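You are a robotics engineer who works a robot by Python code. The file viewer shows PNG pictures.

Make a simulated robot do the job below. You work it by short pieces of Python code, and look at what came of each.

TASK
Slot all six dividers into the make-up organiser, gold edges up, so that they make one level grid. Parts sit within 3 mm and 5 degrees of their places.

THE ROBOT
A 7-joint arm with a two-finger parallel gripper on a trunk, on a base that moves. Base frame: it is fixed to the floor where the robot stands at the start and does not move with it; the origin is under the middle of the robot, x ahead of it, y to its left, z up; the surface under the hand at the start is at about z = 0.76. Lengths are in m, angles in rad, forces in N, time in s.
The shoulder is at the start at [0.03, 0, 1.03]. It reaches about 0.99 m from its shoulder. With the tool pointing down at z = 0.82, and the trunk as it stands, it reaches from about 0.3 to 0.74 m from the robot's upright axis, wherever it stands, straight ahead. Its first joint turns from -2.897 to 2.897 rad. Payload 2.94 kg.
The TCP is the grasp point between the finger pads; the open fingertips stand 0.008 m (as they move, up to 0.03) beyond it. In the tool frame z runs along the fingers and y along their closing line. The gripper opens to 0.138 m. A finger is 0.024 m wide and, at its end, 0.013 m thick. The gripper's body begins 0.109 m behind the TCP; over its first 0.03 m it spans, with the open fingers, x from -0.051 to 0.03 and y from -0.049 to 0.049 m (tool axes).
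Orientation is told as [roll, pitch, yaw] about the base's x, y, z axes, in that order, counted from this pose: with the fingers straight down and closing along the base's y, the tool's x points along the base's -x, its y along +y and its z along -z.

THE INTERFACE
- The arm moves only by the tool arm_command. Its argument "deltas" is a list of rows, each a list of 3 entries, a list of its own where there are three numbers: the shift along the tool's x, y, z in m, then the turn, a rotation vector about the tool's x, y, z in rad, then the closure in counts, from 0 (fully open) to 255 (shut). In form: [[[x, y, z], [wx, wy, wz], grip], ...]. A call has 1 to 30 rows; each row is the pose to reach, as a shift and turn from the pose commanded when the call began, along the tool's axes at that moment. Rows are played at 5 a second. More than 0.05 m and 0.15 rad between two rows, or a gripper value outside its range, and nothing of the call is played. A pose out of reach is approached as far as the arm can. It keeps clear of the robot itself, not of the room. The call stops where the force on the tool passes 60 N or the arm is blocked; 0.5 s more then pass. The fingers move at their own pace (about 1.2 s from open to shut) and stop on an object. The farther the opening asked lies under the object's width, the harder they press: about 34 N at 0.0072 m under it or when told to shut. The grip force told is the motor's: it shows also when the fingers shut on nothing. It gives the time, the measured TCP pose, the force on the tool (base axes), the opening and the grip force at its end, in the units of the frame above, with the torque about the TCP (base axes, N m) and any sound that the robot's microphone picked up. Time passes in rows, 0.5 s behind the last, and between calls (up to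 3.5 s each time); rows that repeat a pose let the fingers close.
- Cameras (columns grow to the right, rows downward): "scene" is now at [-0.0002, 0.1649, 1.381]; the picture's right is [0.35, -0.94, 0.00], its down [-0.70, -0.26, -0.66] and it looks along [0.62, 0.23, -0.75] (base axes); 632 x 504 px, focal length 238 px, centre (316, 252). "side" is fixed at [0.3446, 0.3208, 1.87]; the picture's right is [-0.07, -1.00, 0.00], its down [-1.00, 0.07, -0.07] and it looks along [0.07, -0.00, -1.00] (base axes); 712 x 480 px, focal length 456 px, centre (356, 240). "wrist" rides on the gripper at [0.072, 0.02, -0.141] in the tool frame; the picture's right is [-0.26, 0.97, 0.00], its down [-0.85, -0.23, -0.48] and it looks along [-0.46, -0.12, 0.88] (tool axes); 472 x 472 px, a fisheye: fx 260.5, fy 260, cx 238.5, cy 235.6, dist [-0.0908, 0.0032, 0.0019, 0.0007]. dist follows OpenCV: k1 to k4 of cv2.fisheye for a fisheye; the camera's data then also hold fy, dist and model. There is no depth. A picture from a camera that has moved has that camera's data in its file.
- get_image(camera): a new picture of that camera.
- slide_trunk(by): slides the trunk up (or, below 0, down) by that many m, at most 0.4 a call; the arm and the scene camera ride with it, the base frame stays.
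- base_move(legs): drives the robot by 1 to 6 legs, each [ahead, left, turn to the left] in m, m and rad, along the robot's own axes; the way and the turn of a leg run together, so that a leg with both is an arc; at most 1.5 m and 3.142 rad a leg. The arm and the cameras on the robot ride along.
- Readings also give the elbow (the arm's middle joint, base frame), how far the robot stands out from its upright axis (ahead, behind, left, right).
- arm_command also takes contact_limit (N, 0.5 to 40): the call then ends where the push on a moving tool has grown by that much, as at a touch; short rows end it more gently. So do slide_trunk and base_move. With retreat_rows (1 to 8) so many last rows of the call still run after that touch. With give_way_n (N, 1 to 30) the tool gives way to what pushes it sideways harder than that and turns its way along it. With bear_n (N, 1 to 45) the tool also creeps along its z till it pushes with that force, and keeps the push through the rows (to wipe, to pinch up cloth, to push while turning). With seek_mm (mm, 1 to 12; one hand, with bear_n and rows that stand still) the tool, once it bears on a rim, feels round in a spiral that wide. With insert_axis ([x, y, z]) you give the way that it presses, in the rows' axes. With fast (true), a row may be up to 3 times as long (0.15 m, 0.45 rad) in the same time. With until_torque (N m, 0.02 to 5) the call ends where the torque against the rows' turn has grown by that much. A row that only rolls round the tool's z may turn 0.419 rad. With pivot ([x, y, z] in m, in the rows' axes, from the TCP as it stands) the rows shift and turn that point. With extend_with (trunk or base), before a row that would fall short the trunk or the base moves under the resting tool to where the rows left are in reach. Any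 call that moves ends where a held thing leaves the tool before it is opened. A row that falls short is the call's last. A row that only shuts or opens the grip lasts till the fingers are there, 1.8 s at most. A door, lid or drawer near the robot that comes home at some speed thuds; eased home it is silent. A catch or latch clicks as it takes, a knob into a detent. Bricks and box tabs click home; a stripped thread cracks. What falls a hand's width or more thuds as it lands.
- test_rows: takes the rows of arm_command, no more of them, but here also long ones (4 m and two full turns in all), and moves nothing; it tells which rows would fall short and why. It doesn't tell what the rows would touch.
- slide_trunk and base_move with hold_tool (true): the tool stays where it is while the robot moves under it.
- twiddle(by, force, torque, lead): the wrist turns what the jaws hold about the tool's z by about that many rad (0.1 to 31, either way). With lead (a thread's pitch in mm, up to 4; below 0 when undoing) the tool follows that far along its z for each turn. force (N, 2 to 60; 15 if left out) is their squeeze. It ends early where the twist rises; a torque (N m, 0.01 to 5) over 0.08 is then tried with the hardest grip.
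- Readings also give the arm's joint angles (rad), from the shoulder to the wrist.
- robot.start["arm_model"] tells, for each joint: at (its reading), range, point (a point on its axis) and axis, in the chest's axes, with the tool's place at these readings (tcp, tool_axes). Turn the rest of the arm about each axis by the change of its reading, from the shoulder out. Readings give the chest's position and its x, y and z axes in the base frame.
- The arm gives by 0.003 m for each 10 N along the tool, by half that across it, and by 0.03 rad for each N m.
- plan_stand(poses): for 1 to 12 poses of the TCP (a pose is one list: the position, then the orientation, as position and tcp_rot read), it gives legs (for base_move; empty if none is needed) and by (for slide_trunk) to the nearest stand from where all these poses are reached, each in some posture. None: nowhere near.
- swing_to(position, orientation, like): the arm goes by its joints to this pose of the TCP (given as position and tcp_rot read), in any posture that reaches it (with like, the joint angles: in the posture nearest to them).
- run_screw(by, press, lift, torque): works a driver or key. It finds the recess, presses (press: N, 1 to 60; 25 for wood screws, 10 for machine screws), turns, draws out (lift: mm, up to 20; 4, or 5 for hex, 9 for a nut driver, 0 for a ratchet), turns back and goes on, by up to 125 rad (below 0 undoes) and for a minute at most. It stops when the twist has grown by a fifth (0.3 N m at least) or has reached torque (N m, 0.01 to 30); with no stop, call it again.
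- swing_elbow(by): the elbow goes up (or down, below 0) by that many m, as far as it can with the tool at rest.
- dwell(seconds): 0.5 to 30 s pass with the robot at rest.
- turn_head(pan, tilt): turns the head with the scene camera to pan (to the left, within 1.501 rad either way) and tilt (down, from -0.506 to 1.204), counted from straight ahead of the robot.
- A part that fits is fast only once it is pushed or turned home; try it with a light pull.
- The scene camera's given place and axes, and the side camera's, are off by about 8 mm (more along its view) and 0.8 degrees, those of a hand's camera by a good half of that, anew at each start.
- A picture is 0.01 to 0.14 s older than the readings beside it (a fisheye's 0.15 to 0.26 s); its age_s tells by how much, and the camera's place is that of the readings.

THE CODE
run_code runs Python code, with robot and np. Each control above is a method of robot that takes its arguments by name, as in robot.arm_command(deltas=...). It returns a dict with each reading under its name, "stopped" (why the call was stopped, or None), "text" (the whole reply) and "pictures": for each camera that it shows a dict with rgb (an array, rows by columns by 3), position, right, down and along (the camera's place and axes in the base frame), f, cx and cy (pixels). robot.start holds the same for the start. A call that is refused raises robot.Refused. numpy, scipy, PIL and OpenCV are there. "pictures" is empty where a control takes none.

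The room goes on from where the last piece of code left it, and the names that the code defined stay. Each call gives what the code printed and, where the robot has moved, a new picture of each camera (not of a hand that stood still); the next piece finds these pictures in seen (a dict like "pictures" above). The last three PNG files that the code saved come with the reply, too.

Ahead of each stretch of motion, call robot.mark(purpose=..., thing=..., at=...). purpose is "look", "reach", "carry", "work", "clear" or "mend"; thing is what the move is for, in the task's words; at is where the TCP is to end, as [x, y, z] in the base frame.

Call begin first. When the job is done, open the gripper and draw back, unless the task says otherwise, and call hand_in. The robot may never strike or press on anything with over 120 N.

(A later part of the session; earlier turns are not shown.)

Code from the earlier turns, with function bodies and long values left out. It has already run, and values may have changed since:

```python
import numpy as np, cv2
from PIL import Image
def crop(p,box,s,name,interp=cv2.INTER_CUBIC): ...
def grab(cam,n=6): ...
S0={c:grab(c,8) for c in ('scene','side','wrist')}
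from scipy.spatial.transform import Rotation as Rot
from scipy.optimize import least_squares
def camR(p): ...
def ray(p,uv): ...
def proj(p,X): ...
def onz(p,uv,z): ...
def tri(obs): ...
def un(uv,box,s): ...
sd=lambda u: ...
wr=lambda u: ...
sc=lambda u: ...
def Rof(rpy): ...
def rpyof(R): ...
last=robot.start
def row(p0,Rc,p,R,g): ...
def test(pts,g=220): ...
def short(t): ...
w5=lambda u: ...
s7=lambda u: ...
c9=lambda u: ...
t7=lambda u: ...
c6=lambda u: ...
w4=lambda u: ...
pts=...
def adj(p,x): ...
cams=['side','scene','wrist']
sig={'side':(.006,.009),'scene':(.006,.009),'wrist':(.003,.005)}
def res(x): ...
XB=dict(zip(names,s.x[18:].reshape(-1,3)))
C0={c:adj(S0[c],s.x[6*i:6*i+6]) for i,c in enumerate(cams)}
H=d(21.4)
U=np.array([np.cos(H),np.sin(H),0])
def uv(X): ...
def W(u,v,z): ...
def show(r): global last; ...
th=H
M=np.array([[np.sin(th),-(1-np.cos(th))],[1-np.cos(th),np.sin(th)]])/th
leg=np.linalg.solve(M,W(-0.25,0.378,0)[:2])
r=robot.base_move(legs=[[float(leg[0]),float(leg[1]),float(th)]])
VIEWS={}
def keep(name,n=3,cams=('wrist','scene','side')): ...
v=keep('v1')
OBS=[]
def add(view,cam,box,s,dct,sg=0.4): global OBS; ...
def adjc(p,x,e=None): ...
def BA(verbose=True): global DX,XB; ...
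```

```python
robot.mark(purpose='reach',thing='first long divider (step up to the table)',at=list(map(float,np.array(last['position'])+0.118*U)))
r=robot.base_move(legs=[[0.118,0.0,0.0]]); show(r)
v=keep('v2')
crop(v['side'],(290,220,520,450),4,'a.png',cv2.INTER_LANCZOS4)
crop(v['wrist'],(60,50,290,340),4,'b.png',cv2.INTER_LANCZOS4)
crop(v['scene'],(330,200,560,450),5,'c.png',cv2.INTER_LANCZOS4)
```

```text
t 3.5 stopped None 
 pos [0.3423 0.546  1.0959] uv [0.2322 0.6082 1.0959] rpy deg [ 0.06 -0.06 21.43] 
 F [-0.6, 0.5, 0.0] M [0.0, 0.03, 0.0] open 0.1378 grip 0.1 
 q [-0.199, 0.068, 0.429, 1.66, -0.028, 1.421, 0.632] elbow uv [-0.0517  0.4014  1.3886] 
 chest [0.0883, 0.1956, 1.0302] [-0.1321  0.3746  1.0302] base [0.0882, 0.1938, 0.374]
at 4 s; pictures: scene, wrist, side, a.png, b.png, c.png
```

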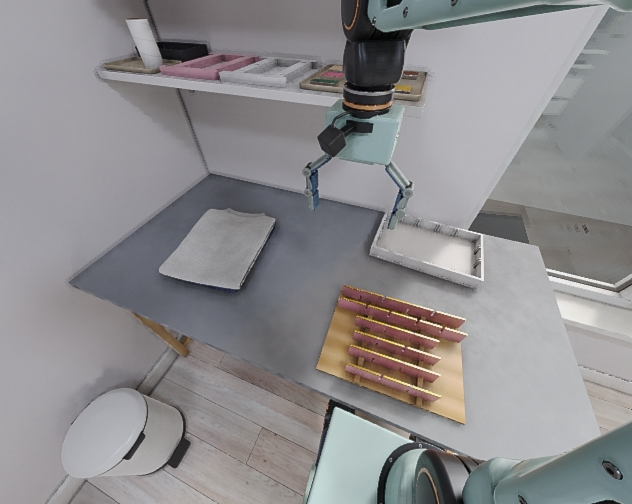

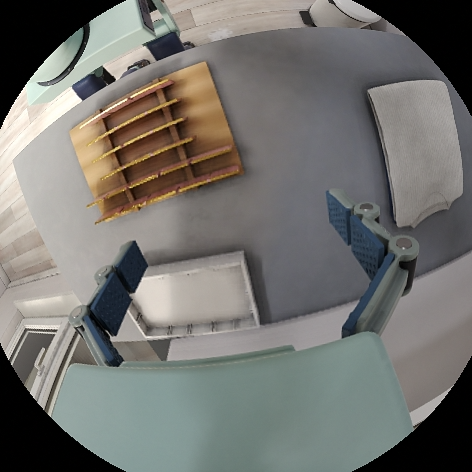

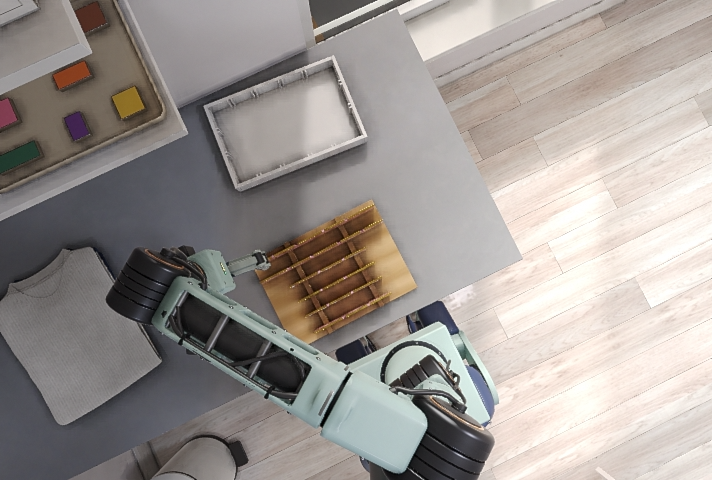

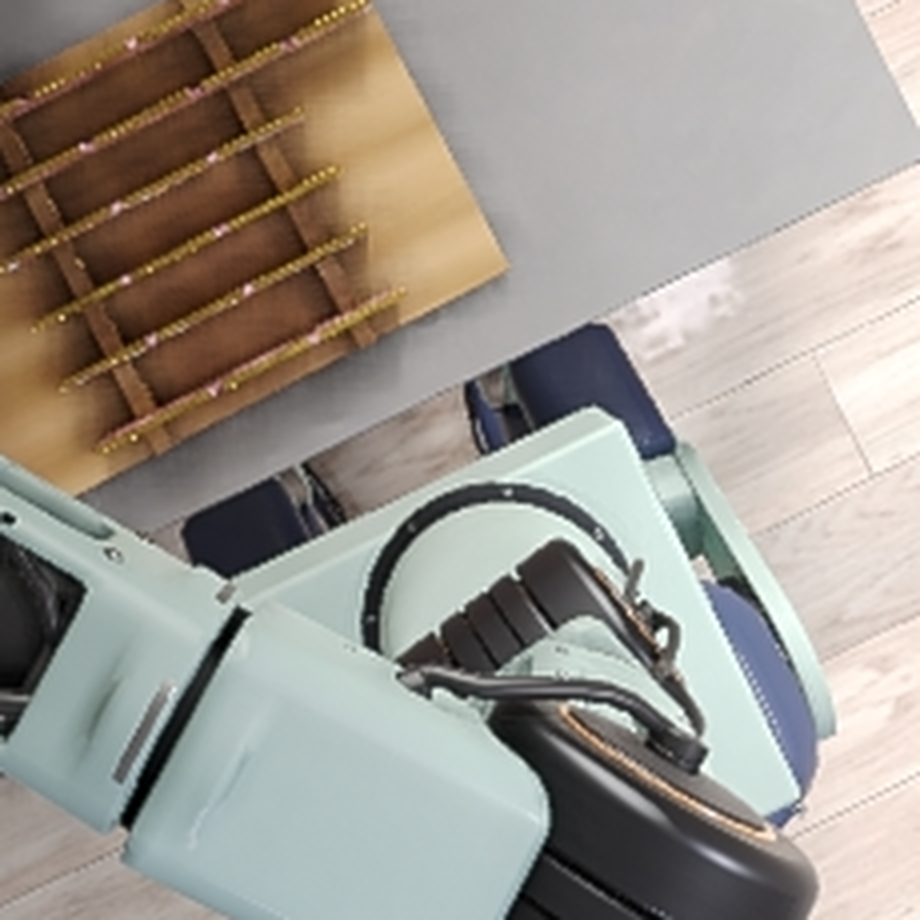

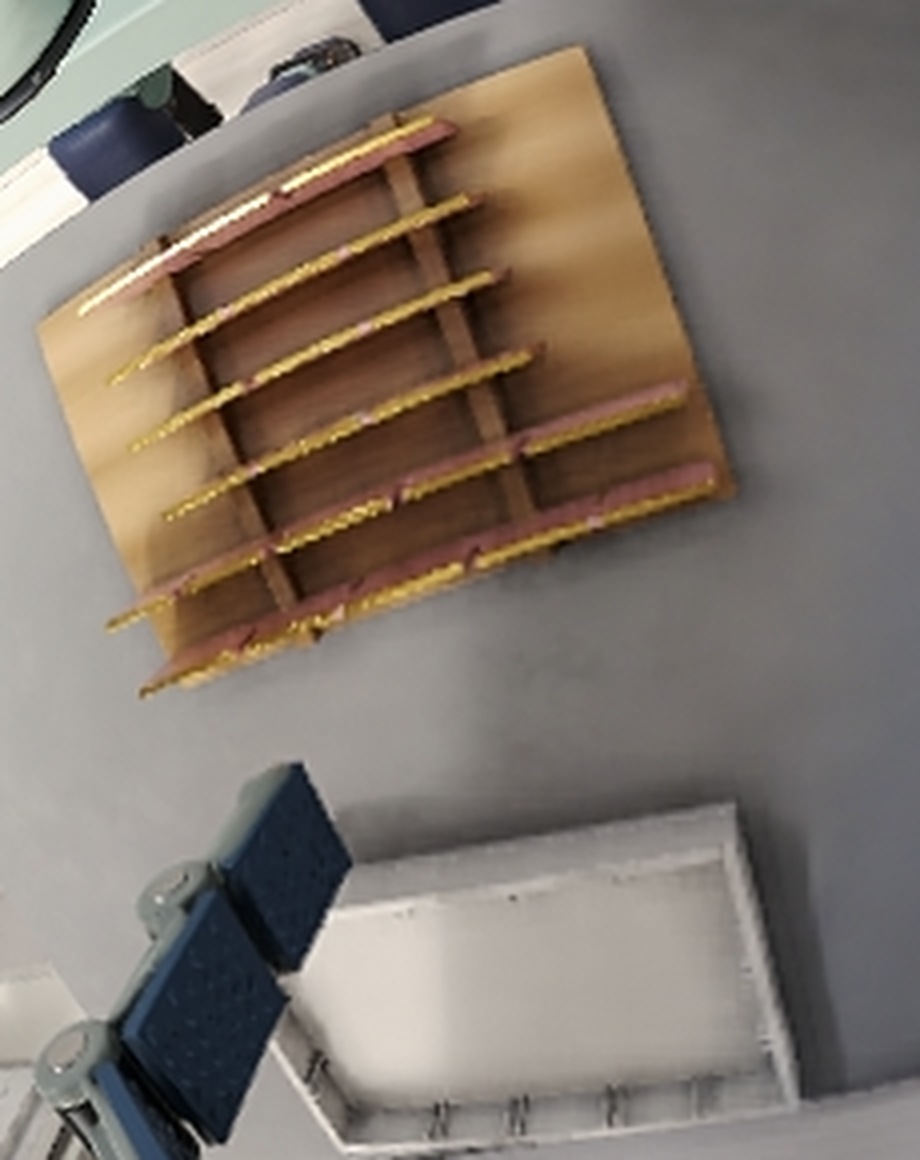

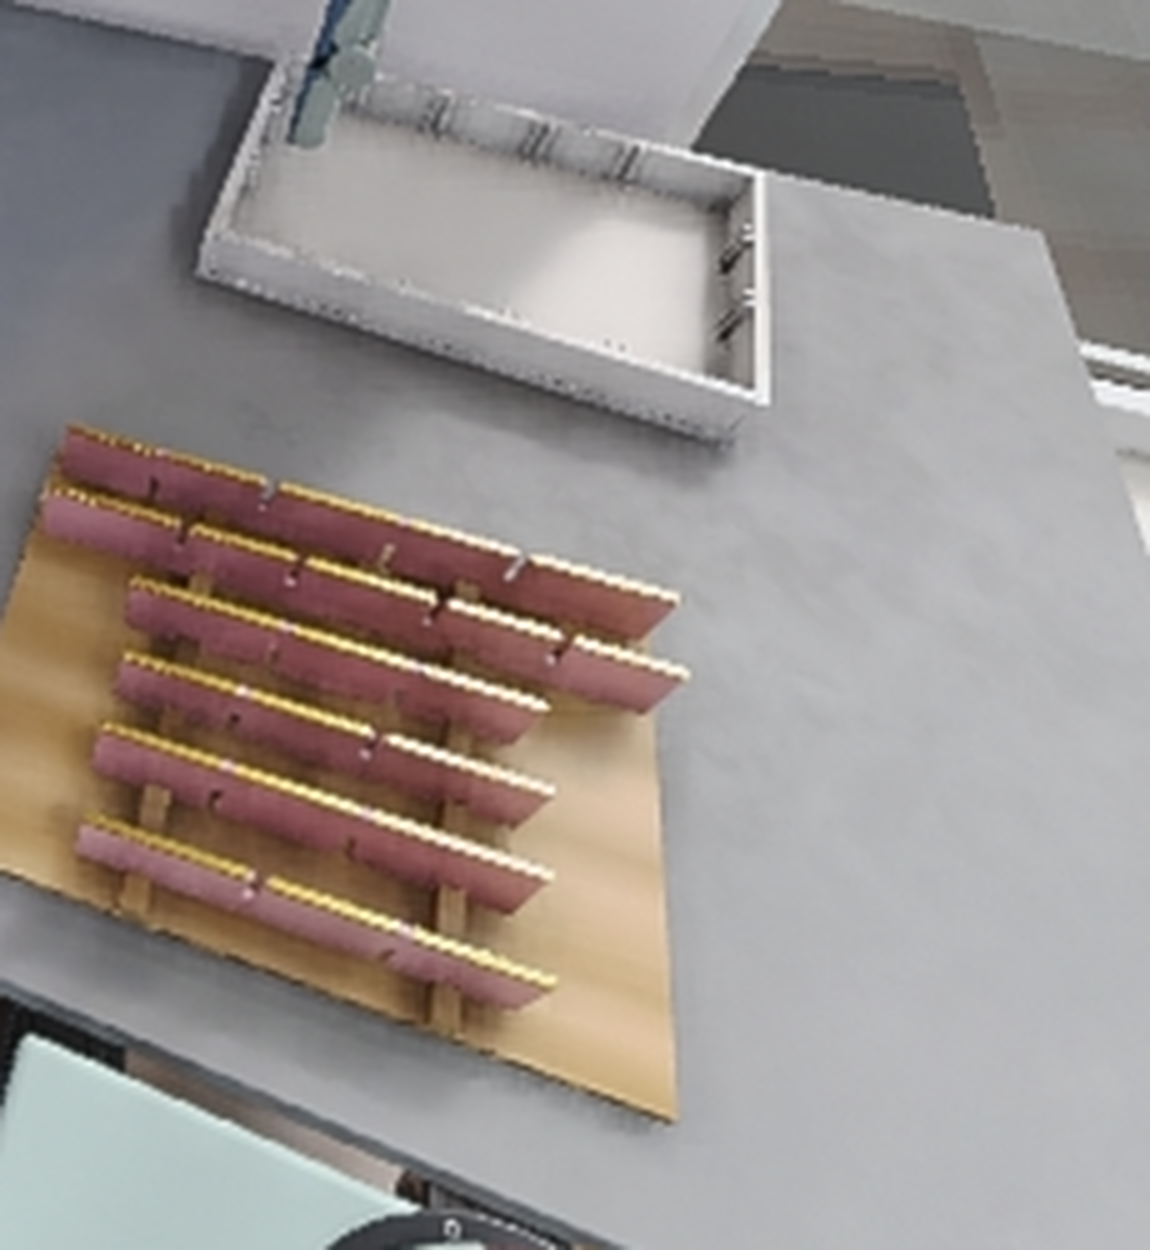

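```python
add('v2','wrist',(60,50),4,{'boardNL':(583,45),'boardNR':(35,325),'5L':(434,119),'5R':(79,313),'4L':(470,199),'4R':(108,383),'3L':(496,275),'3R':(129,451),'2L':(533,353),'2R':(165,520),'BL':(686,396),'BR':(106,629),'AL':(715,483),'AR':(140,694),'4a':(344,253),'4b':(225,312),'3a':(364,327),'2a':(364,418),'2b':(255,469),'tNL':(738,838),'tFL':(800,1104),'tFR':(340,1149)},0.5)
add('v2','scene',(330,200),5,{'boardNR':(679,1121),'AL':(66,427),'AR':(680,599),'BL':(47,486),'BR':(690,674),'2L':(131,580),'2R':(549,707),'3L':(121,655),'3R':(555,792),'4L':(101,728),'4R':(554,877),'5L':(83,819),'5R':(557,983),'2a':(286,627),'2b':(419,668),'3a':(242,691),'4a':(227,766),'5b':(406,930),'tNR':(769,405),'tFR':(766,172)},0.5)
BA(False)
for n in ('BL','BR','AL','AR','2L','2R','tFL','tFR','tNL','tNR'): print(n,uv(XB[n]))
from scipy.interpolate import CubicSpline, PchipInterpolator
CMD={'p':np.array(last['position'],float),'R':Rof([0,0,last['tcp_rot'][2]])}
CMD['R']=Rof(last['tcp_rot'])
def path(wps,g0,g1,step=0.035,rstep=0.13,gspan=(0,1),minn=2,ease=True):
    """wps: list of (pos, rpy) after the current commanded pose; smooth rows through them"""
    e0=rpyof(CMD['R']); P=[np.r_[CMD['p'],e0]]+[np.r_[p,e] for p,e in wps]; P=np.array(P)
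    seg=np.maximum(np.linalg.norm(np.diff(P[:,:3],axis=0),axis=1)/step,np.linalg.norm(np.diff(P[:,3:],axis=0),axis=1)/rstep)
    T=np.r_[0,np.cumsum(np.maximum(seg,1e-3))]; f=PchipInterpolator(T,P) if len(P)>2 else (lambda t:P[0]+np.outer(np.atleast_1d(t)/T[-1],P[1]-P[0]))
    tt=np.linspace(0,T[-1],600); Q=f(tt)
    L=np.r_[0,np.cumsum(np.maximum(np.linalg.norm(np.diff(Q[:,:3],axis=0),axis=1)/step,np.linalg.norm(np.diff(Q[:,3:],axis=0),axis=1)/rstep))]
    n=max(minn,int(np.ceil(L[-1]))+(2 if ease and L[-1]>1.5 else 0))
    w=np.ones(n)
    if ease and n>=4: w[0]=w[-1]=0.35; w[1]=w[-2]=0.75
    s=np.cumsum(w)/w.sum(); Q=f(np.interp(s*L[-1],L,tt))
    out=[]
    for si,q in zip(s,Q):
        a=np.clip((si-gspan[0])/max(gspan[1]-gspan[0],1e-6),0,1); out.append((q[:3],Rof(q[3:]),round(g0+(g1-g0)*a)))
    return out
def rows_of(poses): return [row(CMD['p'],CMD['R'],p,R,g) for p,R,g in poses]
def go(poses,check=True,**kw):
    rows=rows_of(poses)
    if check:
        t=robot.test_rows(deltas=rows)['text']
        if not t.startswith('every row'): print('NOT RUN:',t); return None
    r=robot.arm_command(deltas=rows,**kw); show(r)
    if r['stopped'] is None: CMD['p'],CMD['R']=np.array(poses[-1][0]),poses[-1][1]
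    else: CMD['p'],CMD['R']=np.array(r['position'],float),Rof(r['tcp_rot'])
    CMD['g']=poses[-1][2]
    print(' rows',len(rows),'meas-cmd mm',(np.array(r['position'])-CMD['p'])*1000,'deg',np.rad2deg(Rot.from_matrix(Rof(r['tcp_rot'])@CMD['R'].T).as_rotvec()).round(2))
    return r
cB=(XB['BL']+XB['BR'])/2; dB=XB['BL']-XB['BR']; yB=np.arctan2(dB[1],dB[0])-np.pi; print(cB,np.rad2deg(yB))
tgt=np.array([cB[0],cB[1],0.878])
robot.mark(purpose='reach',thing='long divider with four upward slots',at=list(map(float,tgt)))
r=go(path([(tgt+[0,0,0.05],[0,0,yB+0.1]),(tgt,[0,0,yB])],0,205,gspan=(0,0.7)))
v=keep('hB')
crop(v['wrist'],(0,0,472,472),2.5,'a.png',cv2.INTER_LANCZOS4)
```

```text
cost 83.67919706902464 348
[[-0.001  -0.0105  0.0084 -0.006   0.0035 -0.0054]
 [ 0.0074 -0.0084  0.0208  0.0038 -0.0117 -0.0058]
 [ 0.0072 -0.0006 -0.0027 -0.003   0.0044  0.0032]] 
 [[0.0045 0.007  0.0043 0.0063 0.0042 0.0025]
 [0.002  0.0032 0.0032 0.0031 0.0022 0.0021]
 [0.0019 0.0024 0.0039 0.0027 0.0023 0.002 ]]
big ('start', 'wrist', '3R') [-0.626   0.7978]
big ('start', 'wrist', 'tFR') [-0.3879  0.9933]
big ('v1', 'wrist', '5L') [-1.4466  0.1254]
big ('v1', 'wrist', 'BL') [ 1.228  -0.1816]
big ('v1', 'scene', '4b') [-1.1302 -0.2745]
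big ('v2', 'wrist', '2L') [-1.0277  0.1319]
big ('v2', 'wrist', '2R') [-0.9417 -0.9485]
big ('v2', 'wrist', 'tNL') [-0.3206  1.3312]
BL [0.2254 0.6064 0.8066]
BR [0.2378 0.2861 0.8067]
AL [0.2667 0.6083 0.8066]
AR [0.278  0.2888 0.8065]
2L [0.1879 0.5492 0.8066]
2R [0.1955 0.3494 0.8066]
tFL [0.666 0.557 0.796]
tFR [0.648  0.2211 0.796 ]
tNL [0.4531 0.5695 0.7961]
tNR [0.4337 0.2328 0.7963]
[0.4008 0.395  0.8066] -66.39631082106042
t 7.1 stopped None 
 pos [0.4021 0.3949 0.8789] uv [0.2328 0.4457 0.8789] rpy deg [  0.29  -0.23 -66.29] 
 F [-0.3, 0.0, 0.4] M [0.01, -0.02, 0.01] open 0.027 grip 0.0 
 q [0.002, 0.124, 0.222, 2.267, -0.047, 0.752, 1.78] elbow uv [-0.0249  0.3829  1.3843] 
 chest [0.0886, 0.1958, 1.0302] [-0.1318  0.3747  1.0302] base [0.0912, 0.1959, 0.377]
 > joints allow a turn about the tool's z of: [1.222, -5.76]
 rows 15 meas-cmd mm [ 1.2861 -0.0939  0.9   ] deg [-0.09 -0.35  0.11]
at 7 s; pictures: scene, wrist, side, a.png
```

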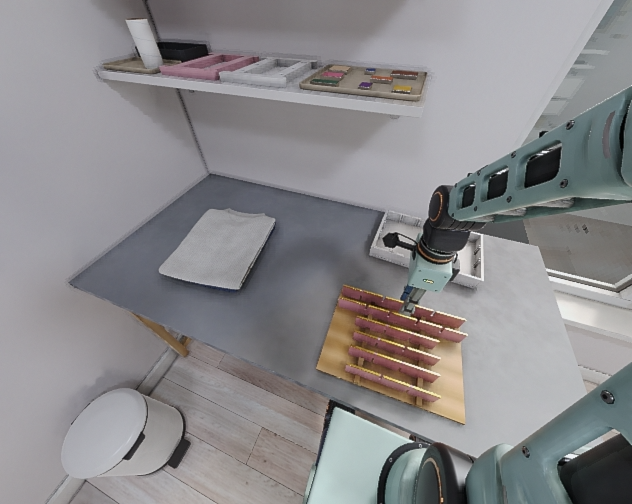

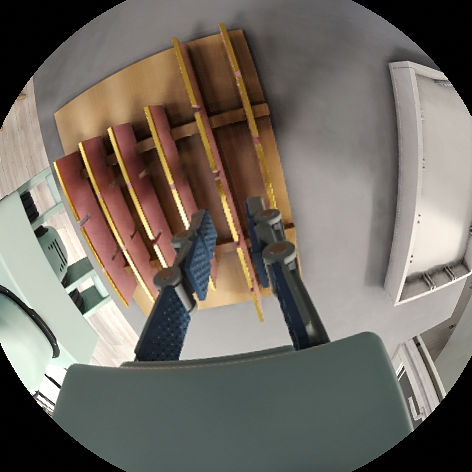

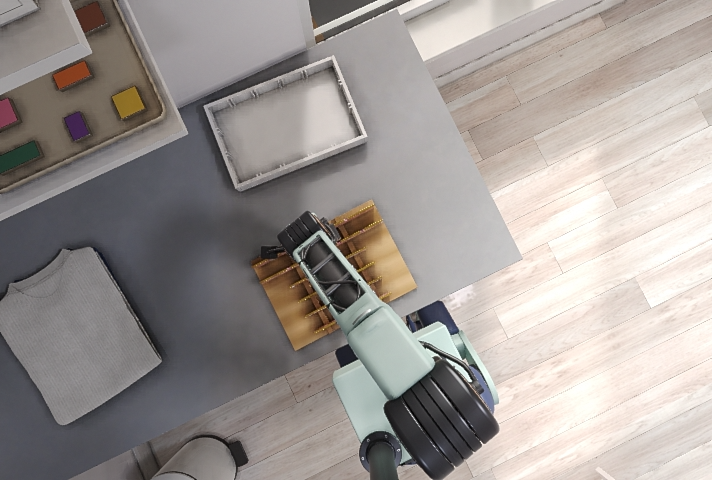

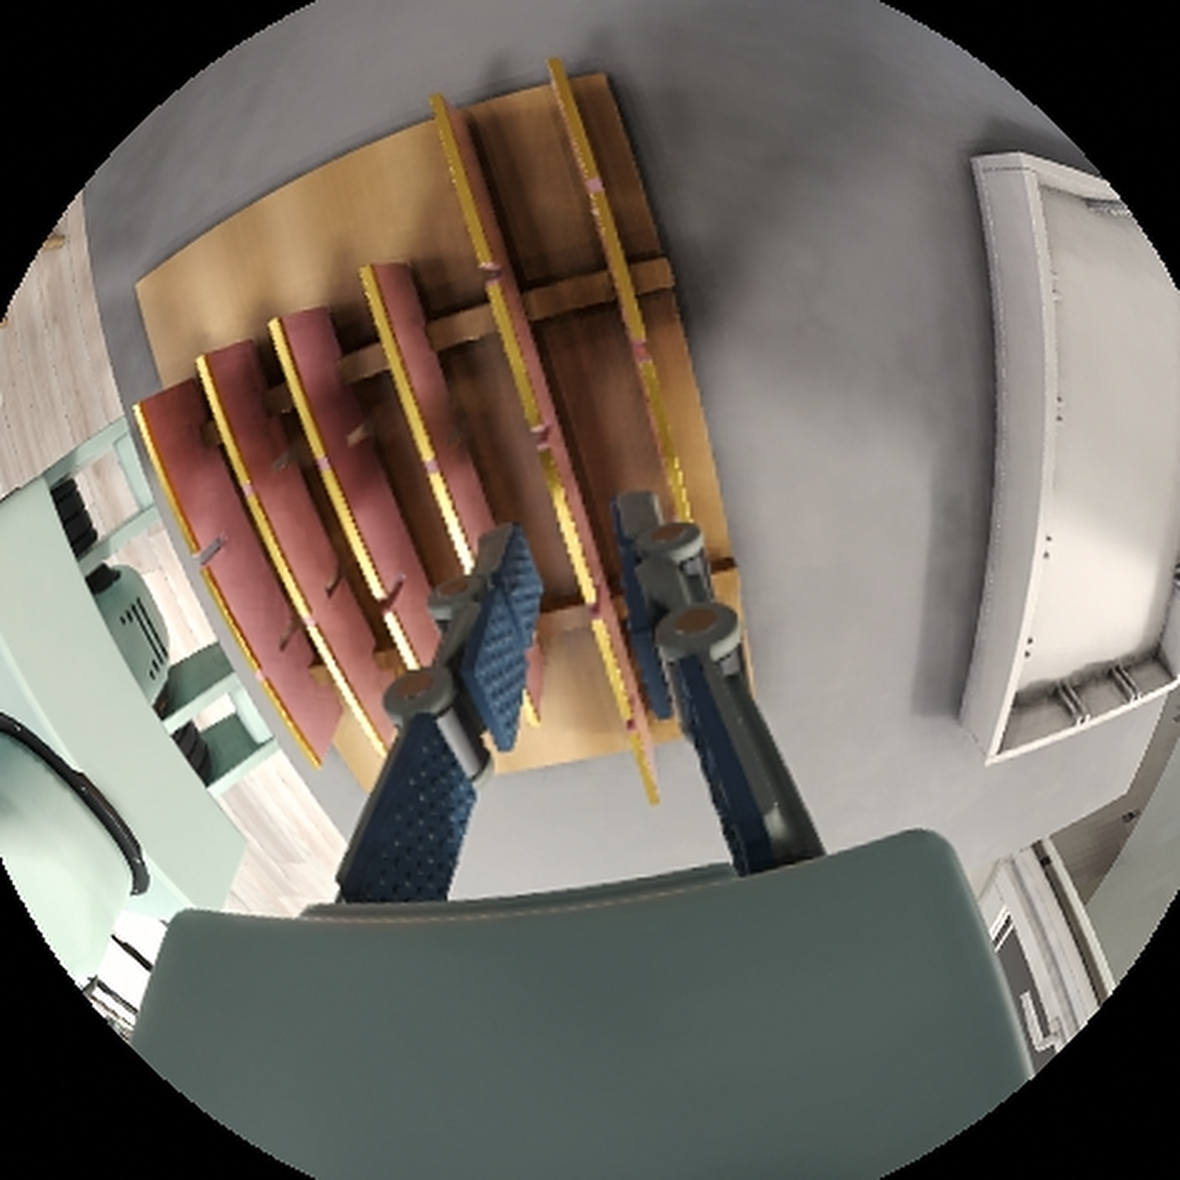

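```python
def cam(view,c='wrist'): return adjc(VIEWS[view][c],DX[c])
def zoom(view,c,box,s,name,marks=None,gain=1.0,lines=None):
    im=VIEWS[view][c]['f32']*gain; x0,y0,x1,y1=box
    o=cv2.resize(np.ascontiguousarray(im[y0:y1,x0:x1]),None,fx=s,fy=s,interpolation=cv2.INTER_CUBIC); o=np.ascontiguousarray(np.clip(o,0,255).astype(np.uint8))
    f=lambda u:((np.array(u)-[x0,y0]+.5)*s-.5)
    if marks:
        for n,X in marks.items():
            u=f(proj(cam(view,c),X)[0]); 
            if 0<=u[0]<o.shape[1] and 0<=u[1]<o.shape[0]:
                cv2.circle(o,(int(round(u[0])),int(round(u[1]))),2,(0,255,255),-1); cv2.putText(o,n,(int(u[0])+14,int(u[1])-10),0,0.45,(0,255,255),1)
    if lines:
        for a,b,*col in lines:
            u=f(proj(cam(view,c),np.linspace(a,b,40))); cv2.polylines(o,[np.round(u*16).astype(np.int32)],False,col[0] if col else (0,255,255),1,cv2.LINE_AA,4)
    if name: Image.fromarray(o).save(name)
    return o
zoom('hB','wrist',(130,15,280,165),8,'a.png',XB,1.2)
zoom('hB','wrist',(45,100,195,250),8,'b.png',XB,1.2)
zoom('hB','wrist',(115,180,285,330),7,'c.png',XB,1.2)
```

```text
at 7 s; pictures: a.png, b.png, c.png
```

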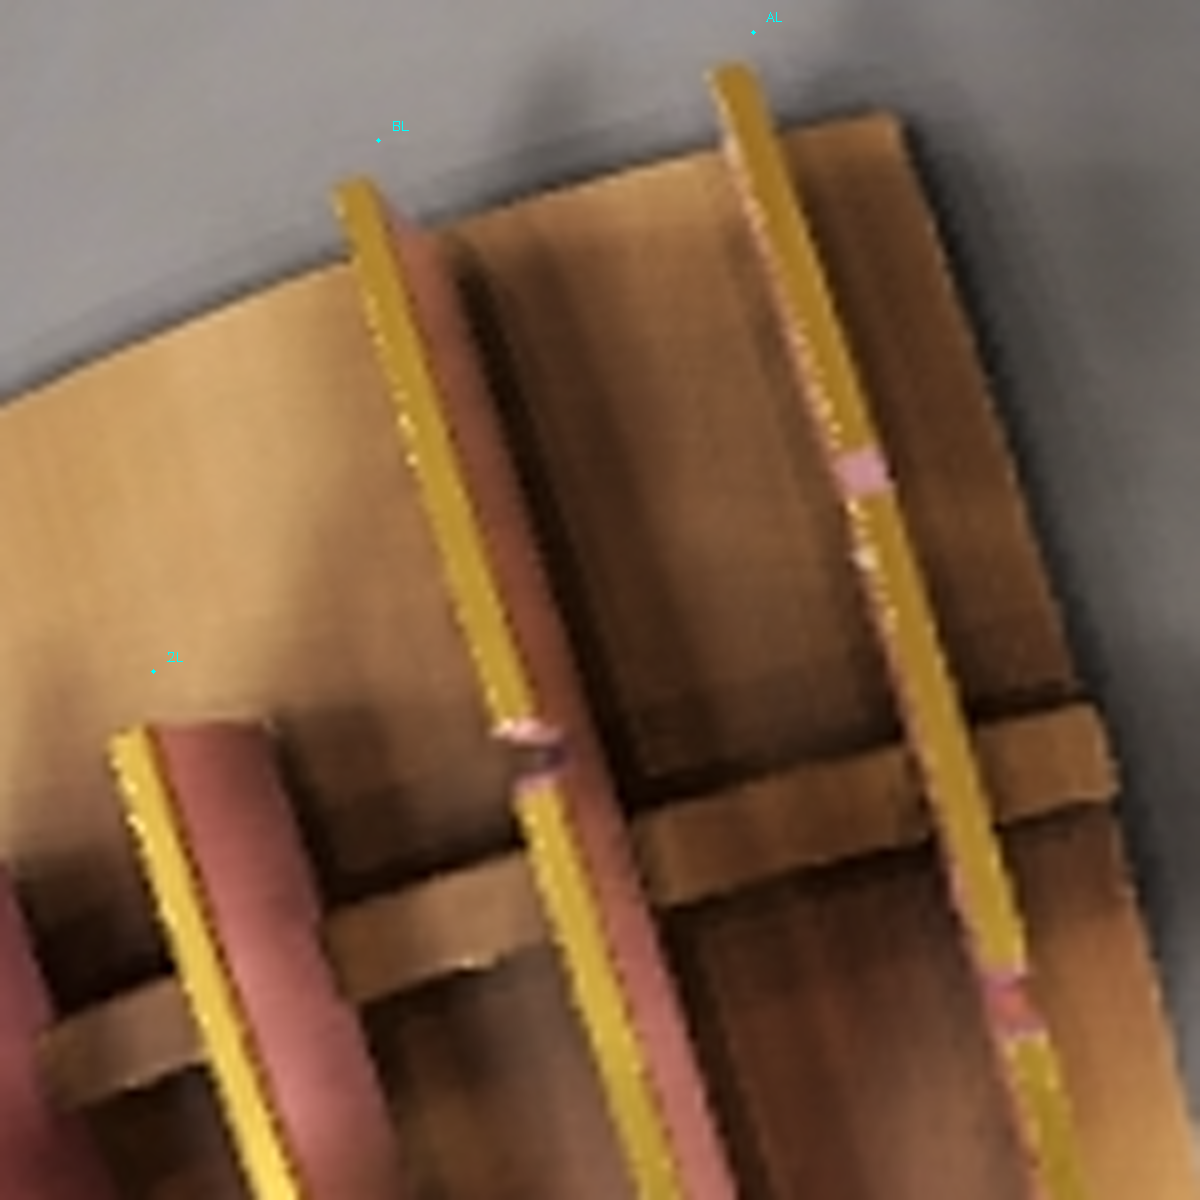

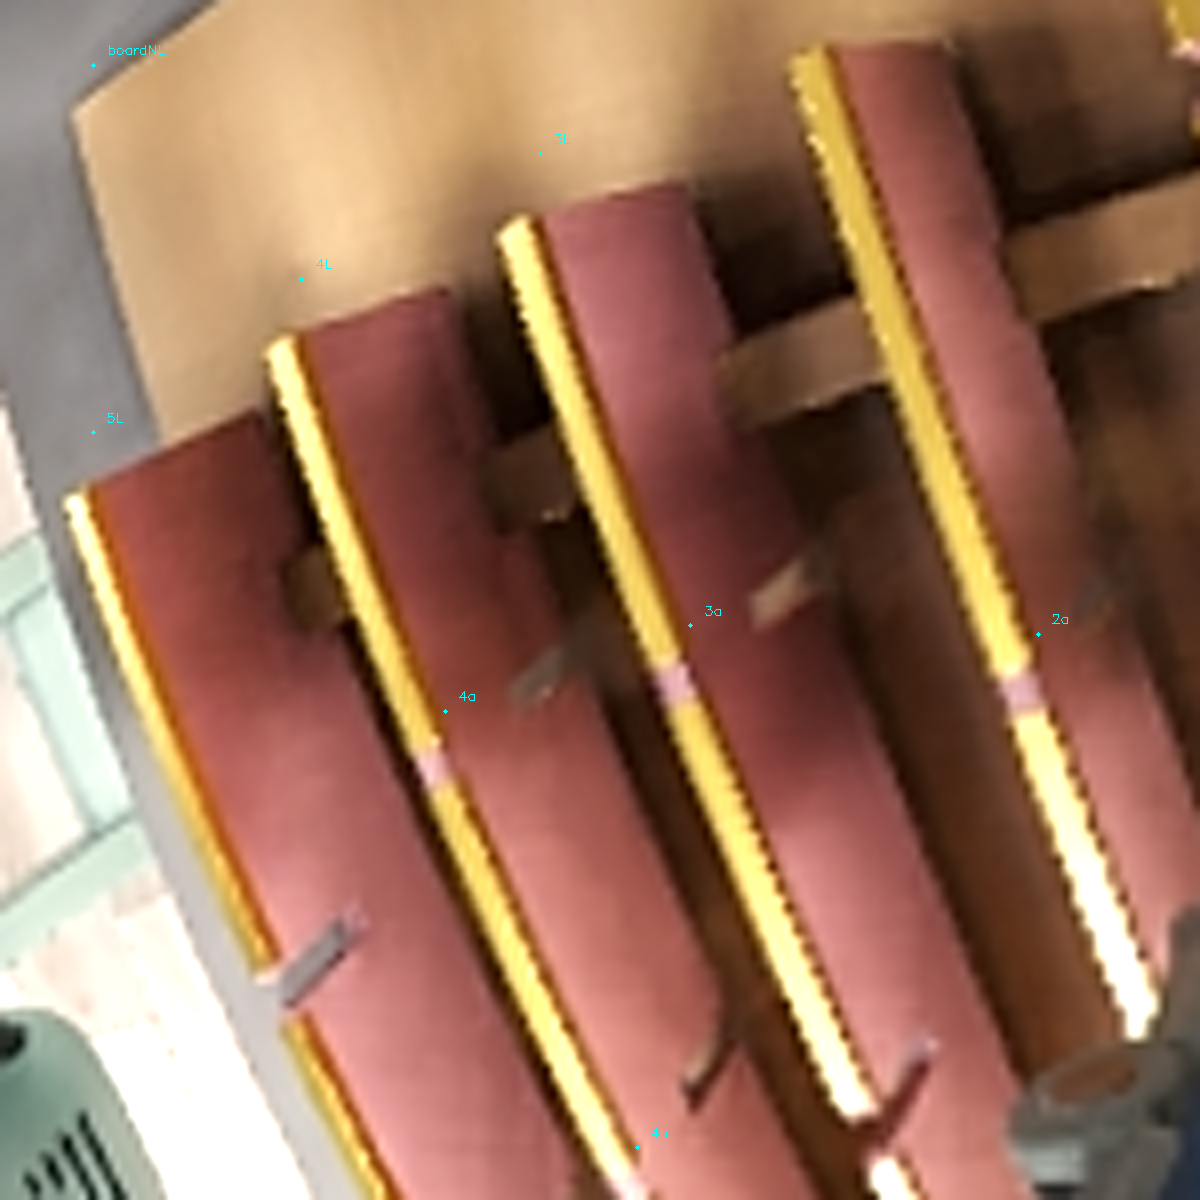

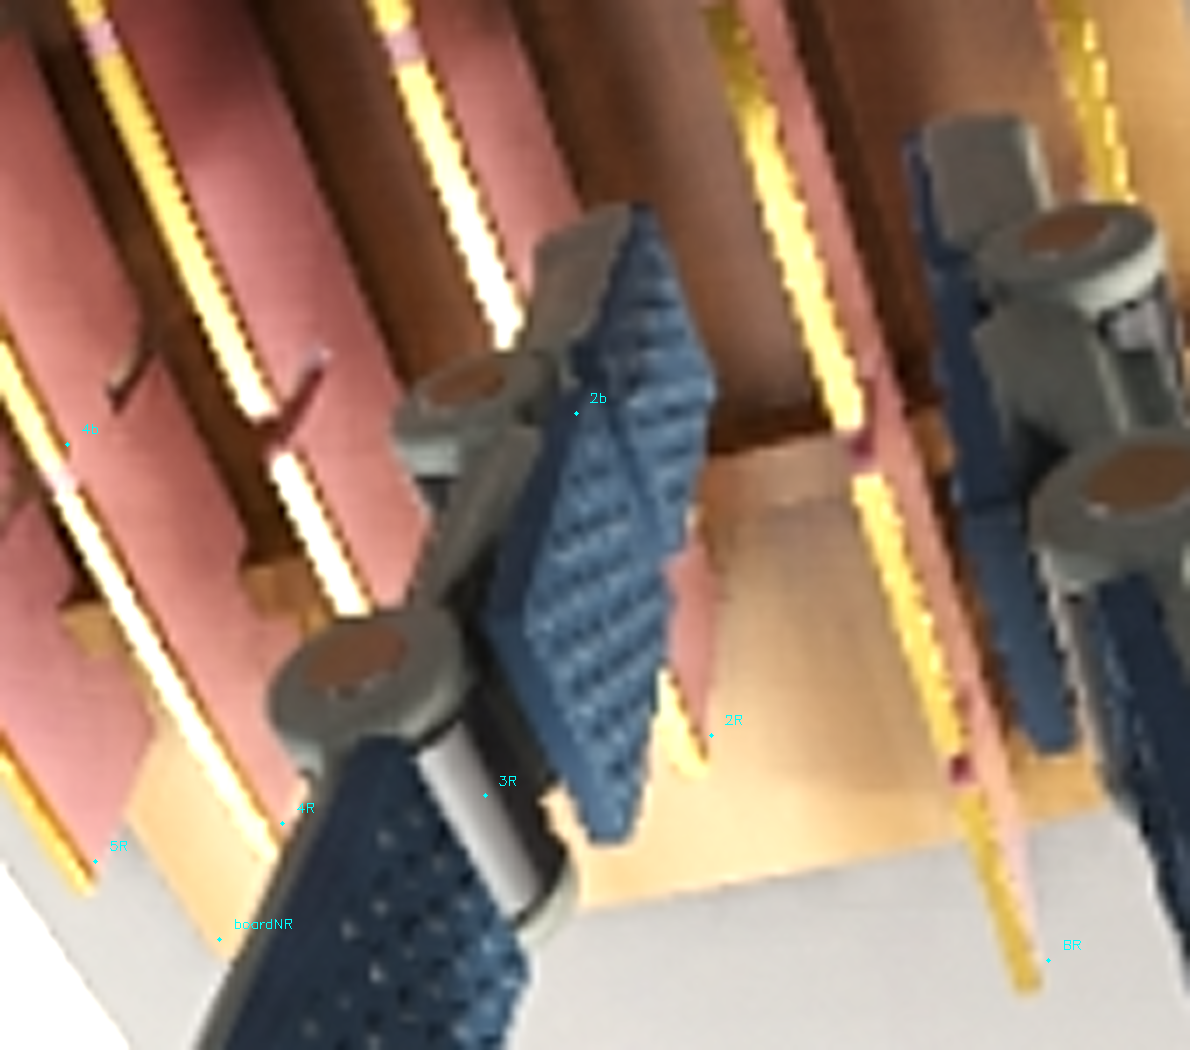

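```python
add('hB','wrist',(130,15),8,{'BL':(351,183),'AL':(729,66),'2L':(129,733)},0.4)
add('hB','wrist',(45,100),8,{'boardNL':(72,113),'3L':(511,224),'4L':(279,342),'5L':(73,496),'2a':(1019,691),'3a':(676,684),'4a':(432,767)},0.4)
add('hB','wrist',(115,180),7,{'BR':(1028,993),'2R':(697,776),'5R':(85,896),'4b':(61,485)},0.4)
BA(False)
for n in ('BL','BR','AL','AR','2L','2R','tFL','tFR','tNL','tNR'): print(n,uv(XB[n]))
zoom('hB','wrist',(370,45,472,165),9,'a.png',XB,1.1)
zoom('hB','wrist',(365,200,472,320),9,'b.png',XB,1.1)
```

```text
cost 96.55382977071868 376
[[ 0.0009 -0.0053  0.0071 -0.0057  0.0038 -0.0051]
 [ 0.0067 -0.0067  0.0155  0.0064 -0.0112 -0.0056]
 [ 0.0036 -0.0032 -0.0089 -0.0053  0.006   0.0045]] 
 [[0.0043 0.0055 0.0069 0.0052 0.0041 0.0016]
 [0.0015 0.0046 0.0051 0.0028 0.0019 0.0012]
 [0.0007 0.0032 0.006  0.0023 0.0019 0.0008]]
big ('v1', 'wrist', '5L') [-1.6829  0.1465]
big ('v1', 'wrist', '2R') [-0.0191  1.0277]
big ('v1', 'wrist', 'BL') [1.549  0.0581]
big ('v1', 'scene', '4b') [-1.2495 -0.2816]
big ('v2', 'wrist', '4L') [-0.6162 -0.8996]
big ('v2', 'wrist', '3L') [-1.152  -0.7431]
big ('v2', 'wrist', '2L') [-1.1084  0.0114]
big ('v2', 'wrist', '2R') [-1.2437 -0.9889]
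big ('v2', 'wrist', 'tNL') [-0.393   1.2009]
BL [0.22   0.6055 0.814 ]
BR [0.2314 0.2871 0.8144]
AL [0.2609 0.6073 0.8142]
AR [0.2717 0.2896 0.8141]
2L [0.1826 0.5483 0.814 ]
2R [0.1899 0.3497 0.8142]
tFL [0.6572 0.556  0.8043]
tFR [0.6393 0.2222 0.8043]
tNL [0.4457 0.5684 0.8044]
tNR [0.4262 0.234  0.8045]
at 7 s; pictures: a.png, b.png
```

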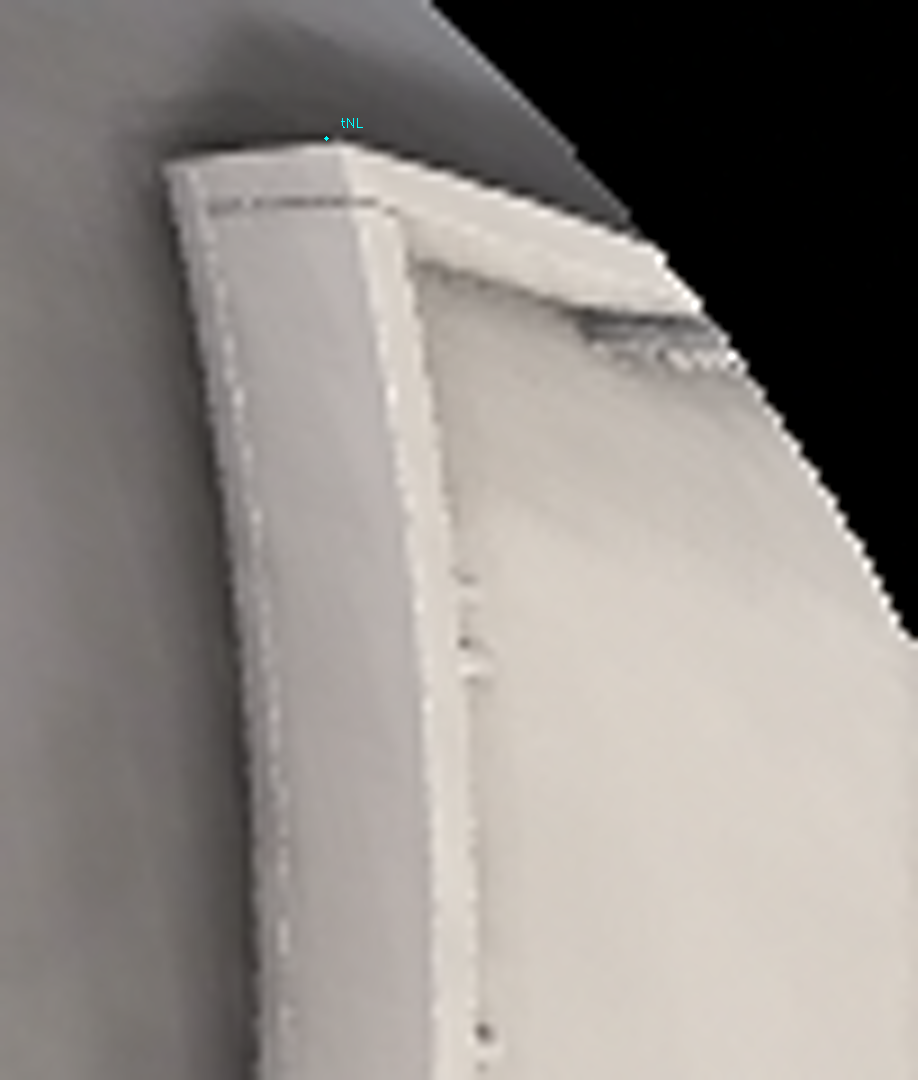

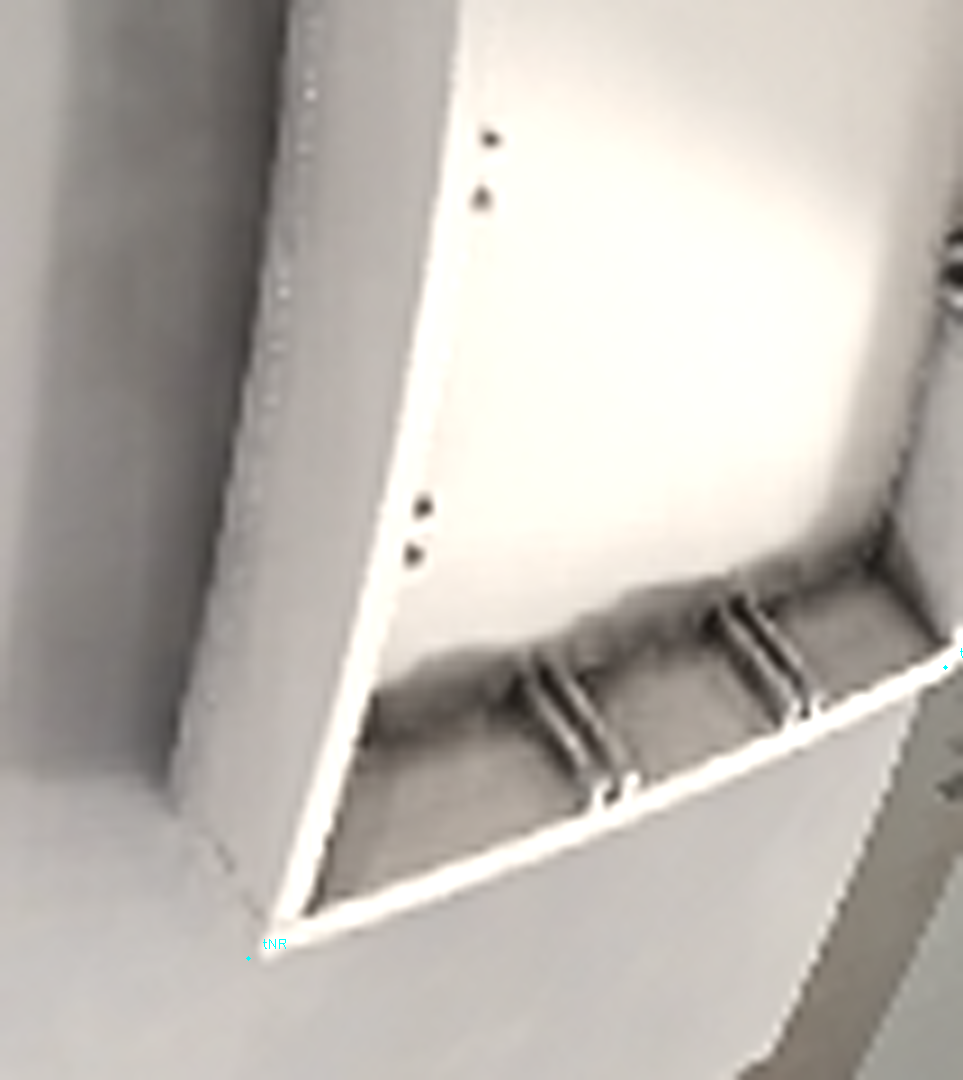

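```python
for vw in VIEWS:
    r=VIEWS[vw]['r']; Rt=Rof(r['tcp_rot']); p=VIEWS[vw]['wrist']
    print(vw,Rt.T@(p['position']-r['position'])*1000,Rot.from_matrix(Rt.T@camR(p)).as_rotvec())
zoom('v2','wrist',(105,230,165,300),14,'a.png',None,1.3)
zoom('v2','wrist',(315,178,375,248),14,'b.png',None,1.3)
zoom('hB','wrist',(180,185,280,260),12,'c.png',None,1.5)
```

```text
start [  72.8402   20.9401 -140.1064] [-0.3463 -0.4553  1.7929]
v1 [  71.3744   20.4738 -140.751 ] [-0.3463 -0.4555  1.7937]
v2 [  72.1116   19.6895 -141.2526] [-0.3463 -0.4543  1.7931]
hB [  71.4305   20.3077 -140.9871] [-0.3474 -0.4572  1.792 ]
at 7 s; pictures: a.png, b.png, c.png
```

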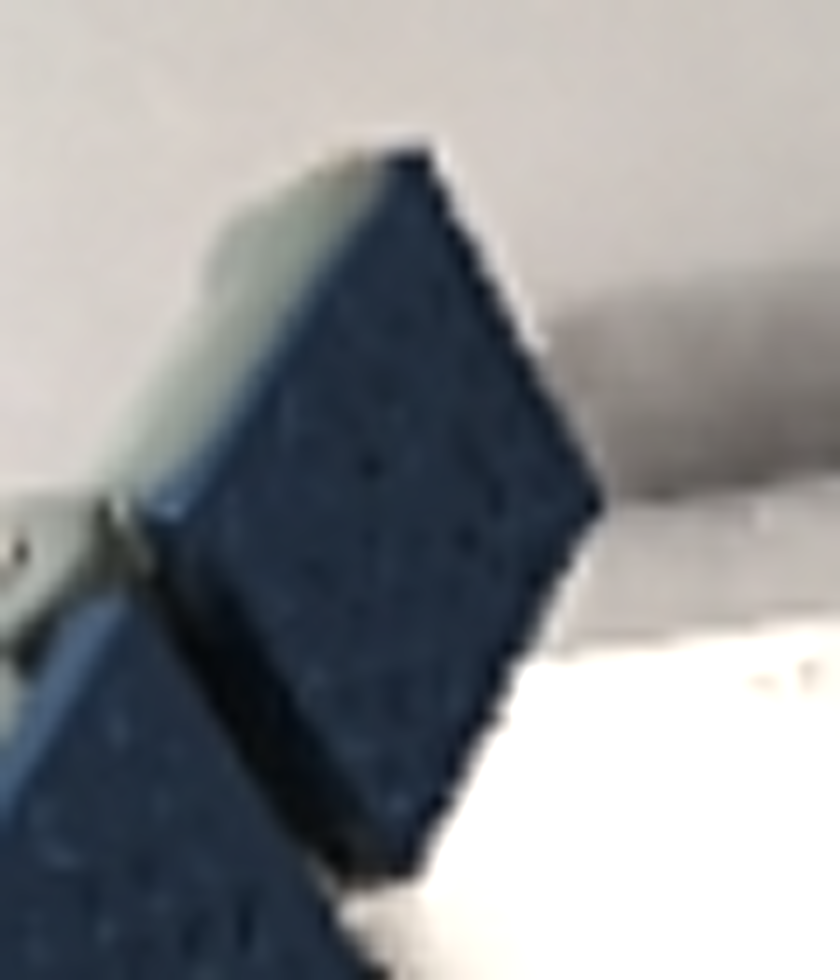

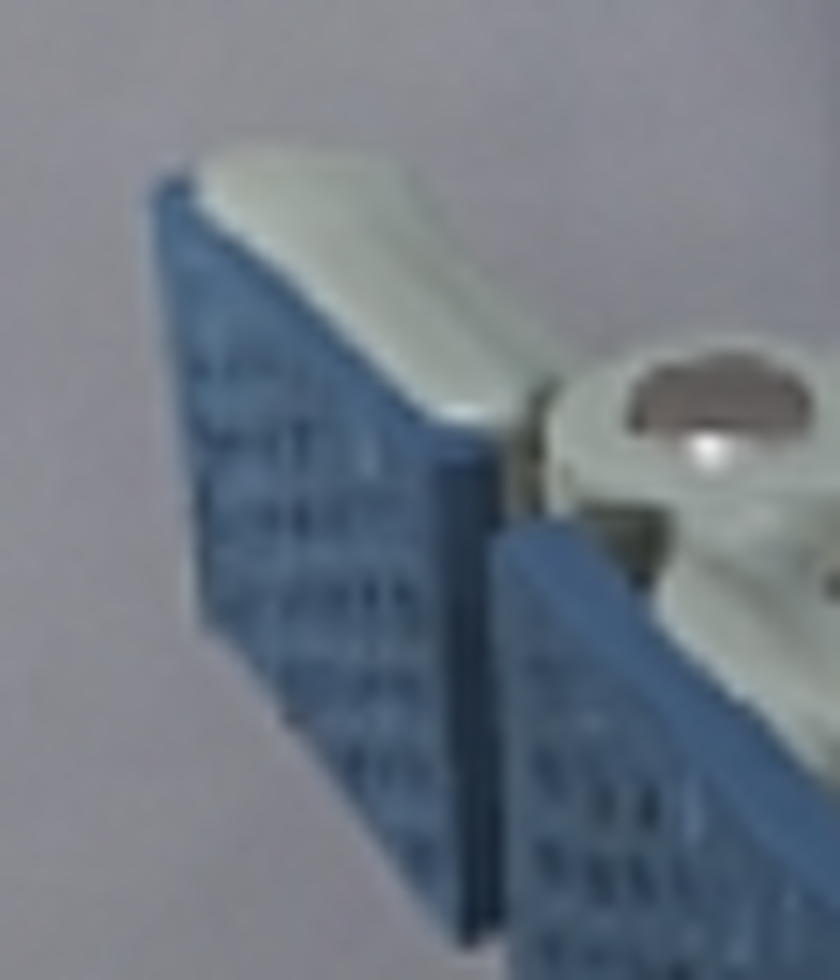

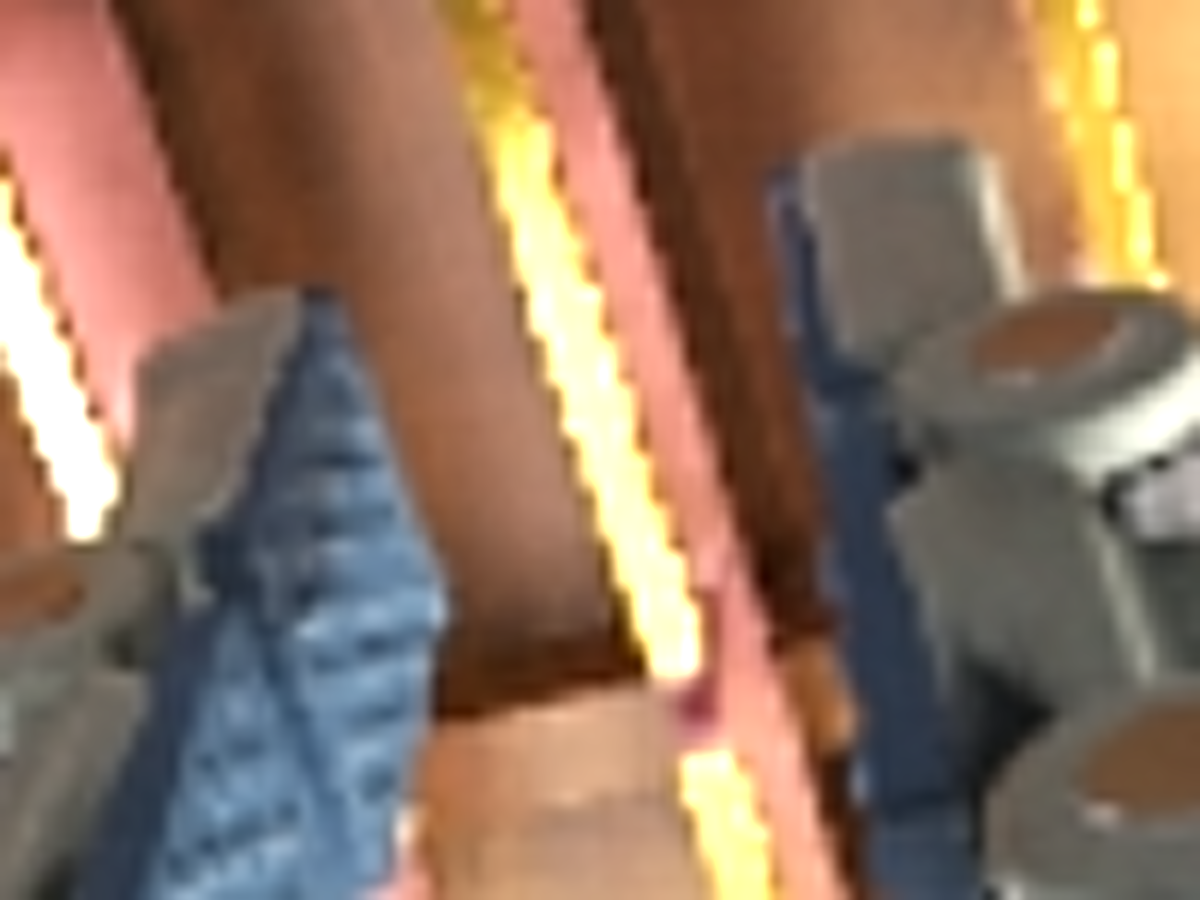

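```python
for vw in VIEWS:
    s_=VIEWS[vw]['scene'];p=VIEWS[vw]['wrist'];r=VIEWS[vw]['r']
    print(vw,s_['position'],p['position'],camR(s_).T@(p['position']-s_['position'])*1000,Rot.from_matrix(camR(s_).T@camR(p)).as_rotvec(),camR(s_).T@(np.array(r['position'])-s_['position'])*1000, s_['along'],s_['right'])
print(seen['wrist']['position'],seen['scene']['position'])
```

```text
start [-0.0002  0.1649  1.381 ] [0.2939 0.2527 1.2367] [  20.9487 -134.1321  310.7988] [-0.478  -0.2946 -2.5728] [ 65.9313 -86.949  456.1408] [ 0.6196  0.2321 -0.7498] [ 0.3508 -0.9364  0.    ]
v1 [-0.0821  0.3063  1.381 ] [0.1592 0.4948 1.2368] [  21.2072 -133.6049  310.2444] [-0.4787 -0.2918 -2.5724] [ 65.339  -85.3638 455.3289] [ 0.492   0.4425 -0.7497] [ 0.6687 -0.7435  0.    ]
v2 [0.0267 0.349  1.381 ] [0.2679 0.5378 1.2371] [  20.8785 -133.9754  310.0722] [-0.4771 -0.2925 -2.573 ] [ 64.5256 -86.1673 456.1864] [ 0.4919  0.4423 -0.7499] [ 0.6686 -0.7436  0.    ]
hB [0.027 0.349 1.381] [0.3911 0.4687 1.0197] [154.4007 -23.9051 503.0145] [-1.1157 -0.1122 -1.0413] [216.6236 100.1316 581.3425] [ 0.4921  0.4424 -0.7497] [ 0.6686 -0.7436  0.0001]
[0.3911 0.4687 1.0197] [0.027 0.349 1.381]
at 7 s; pictures: none, as the robot has not moved
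```

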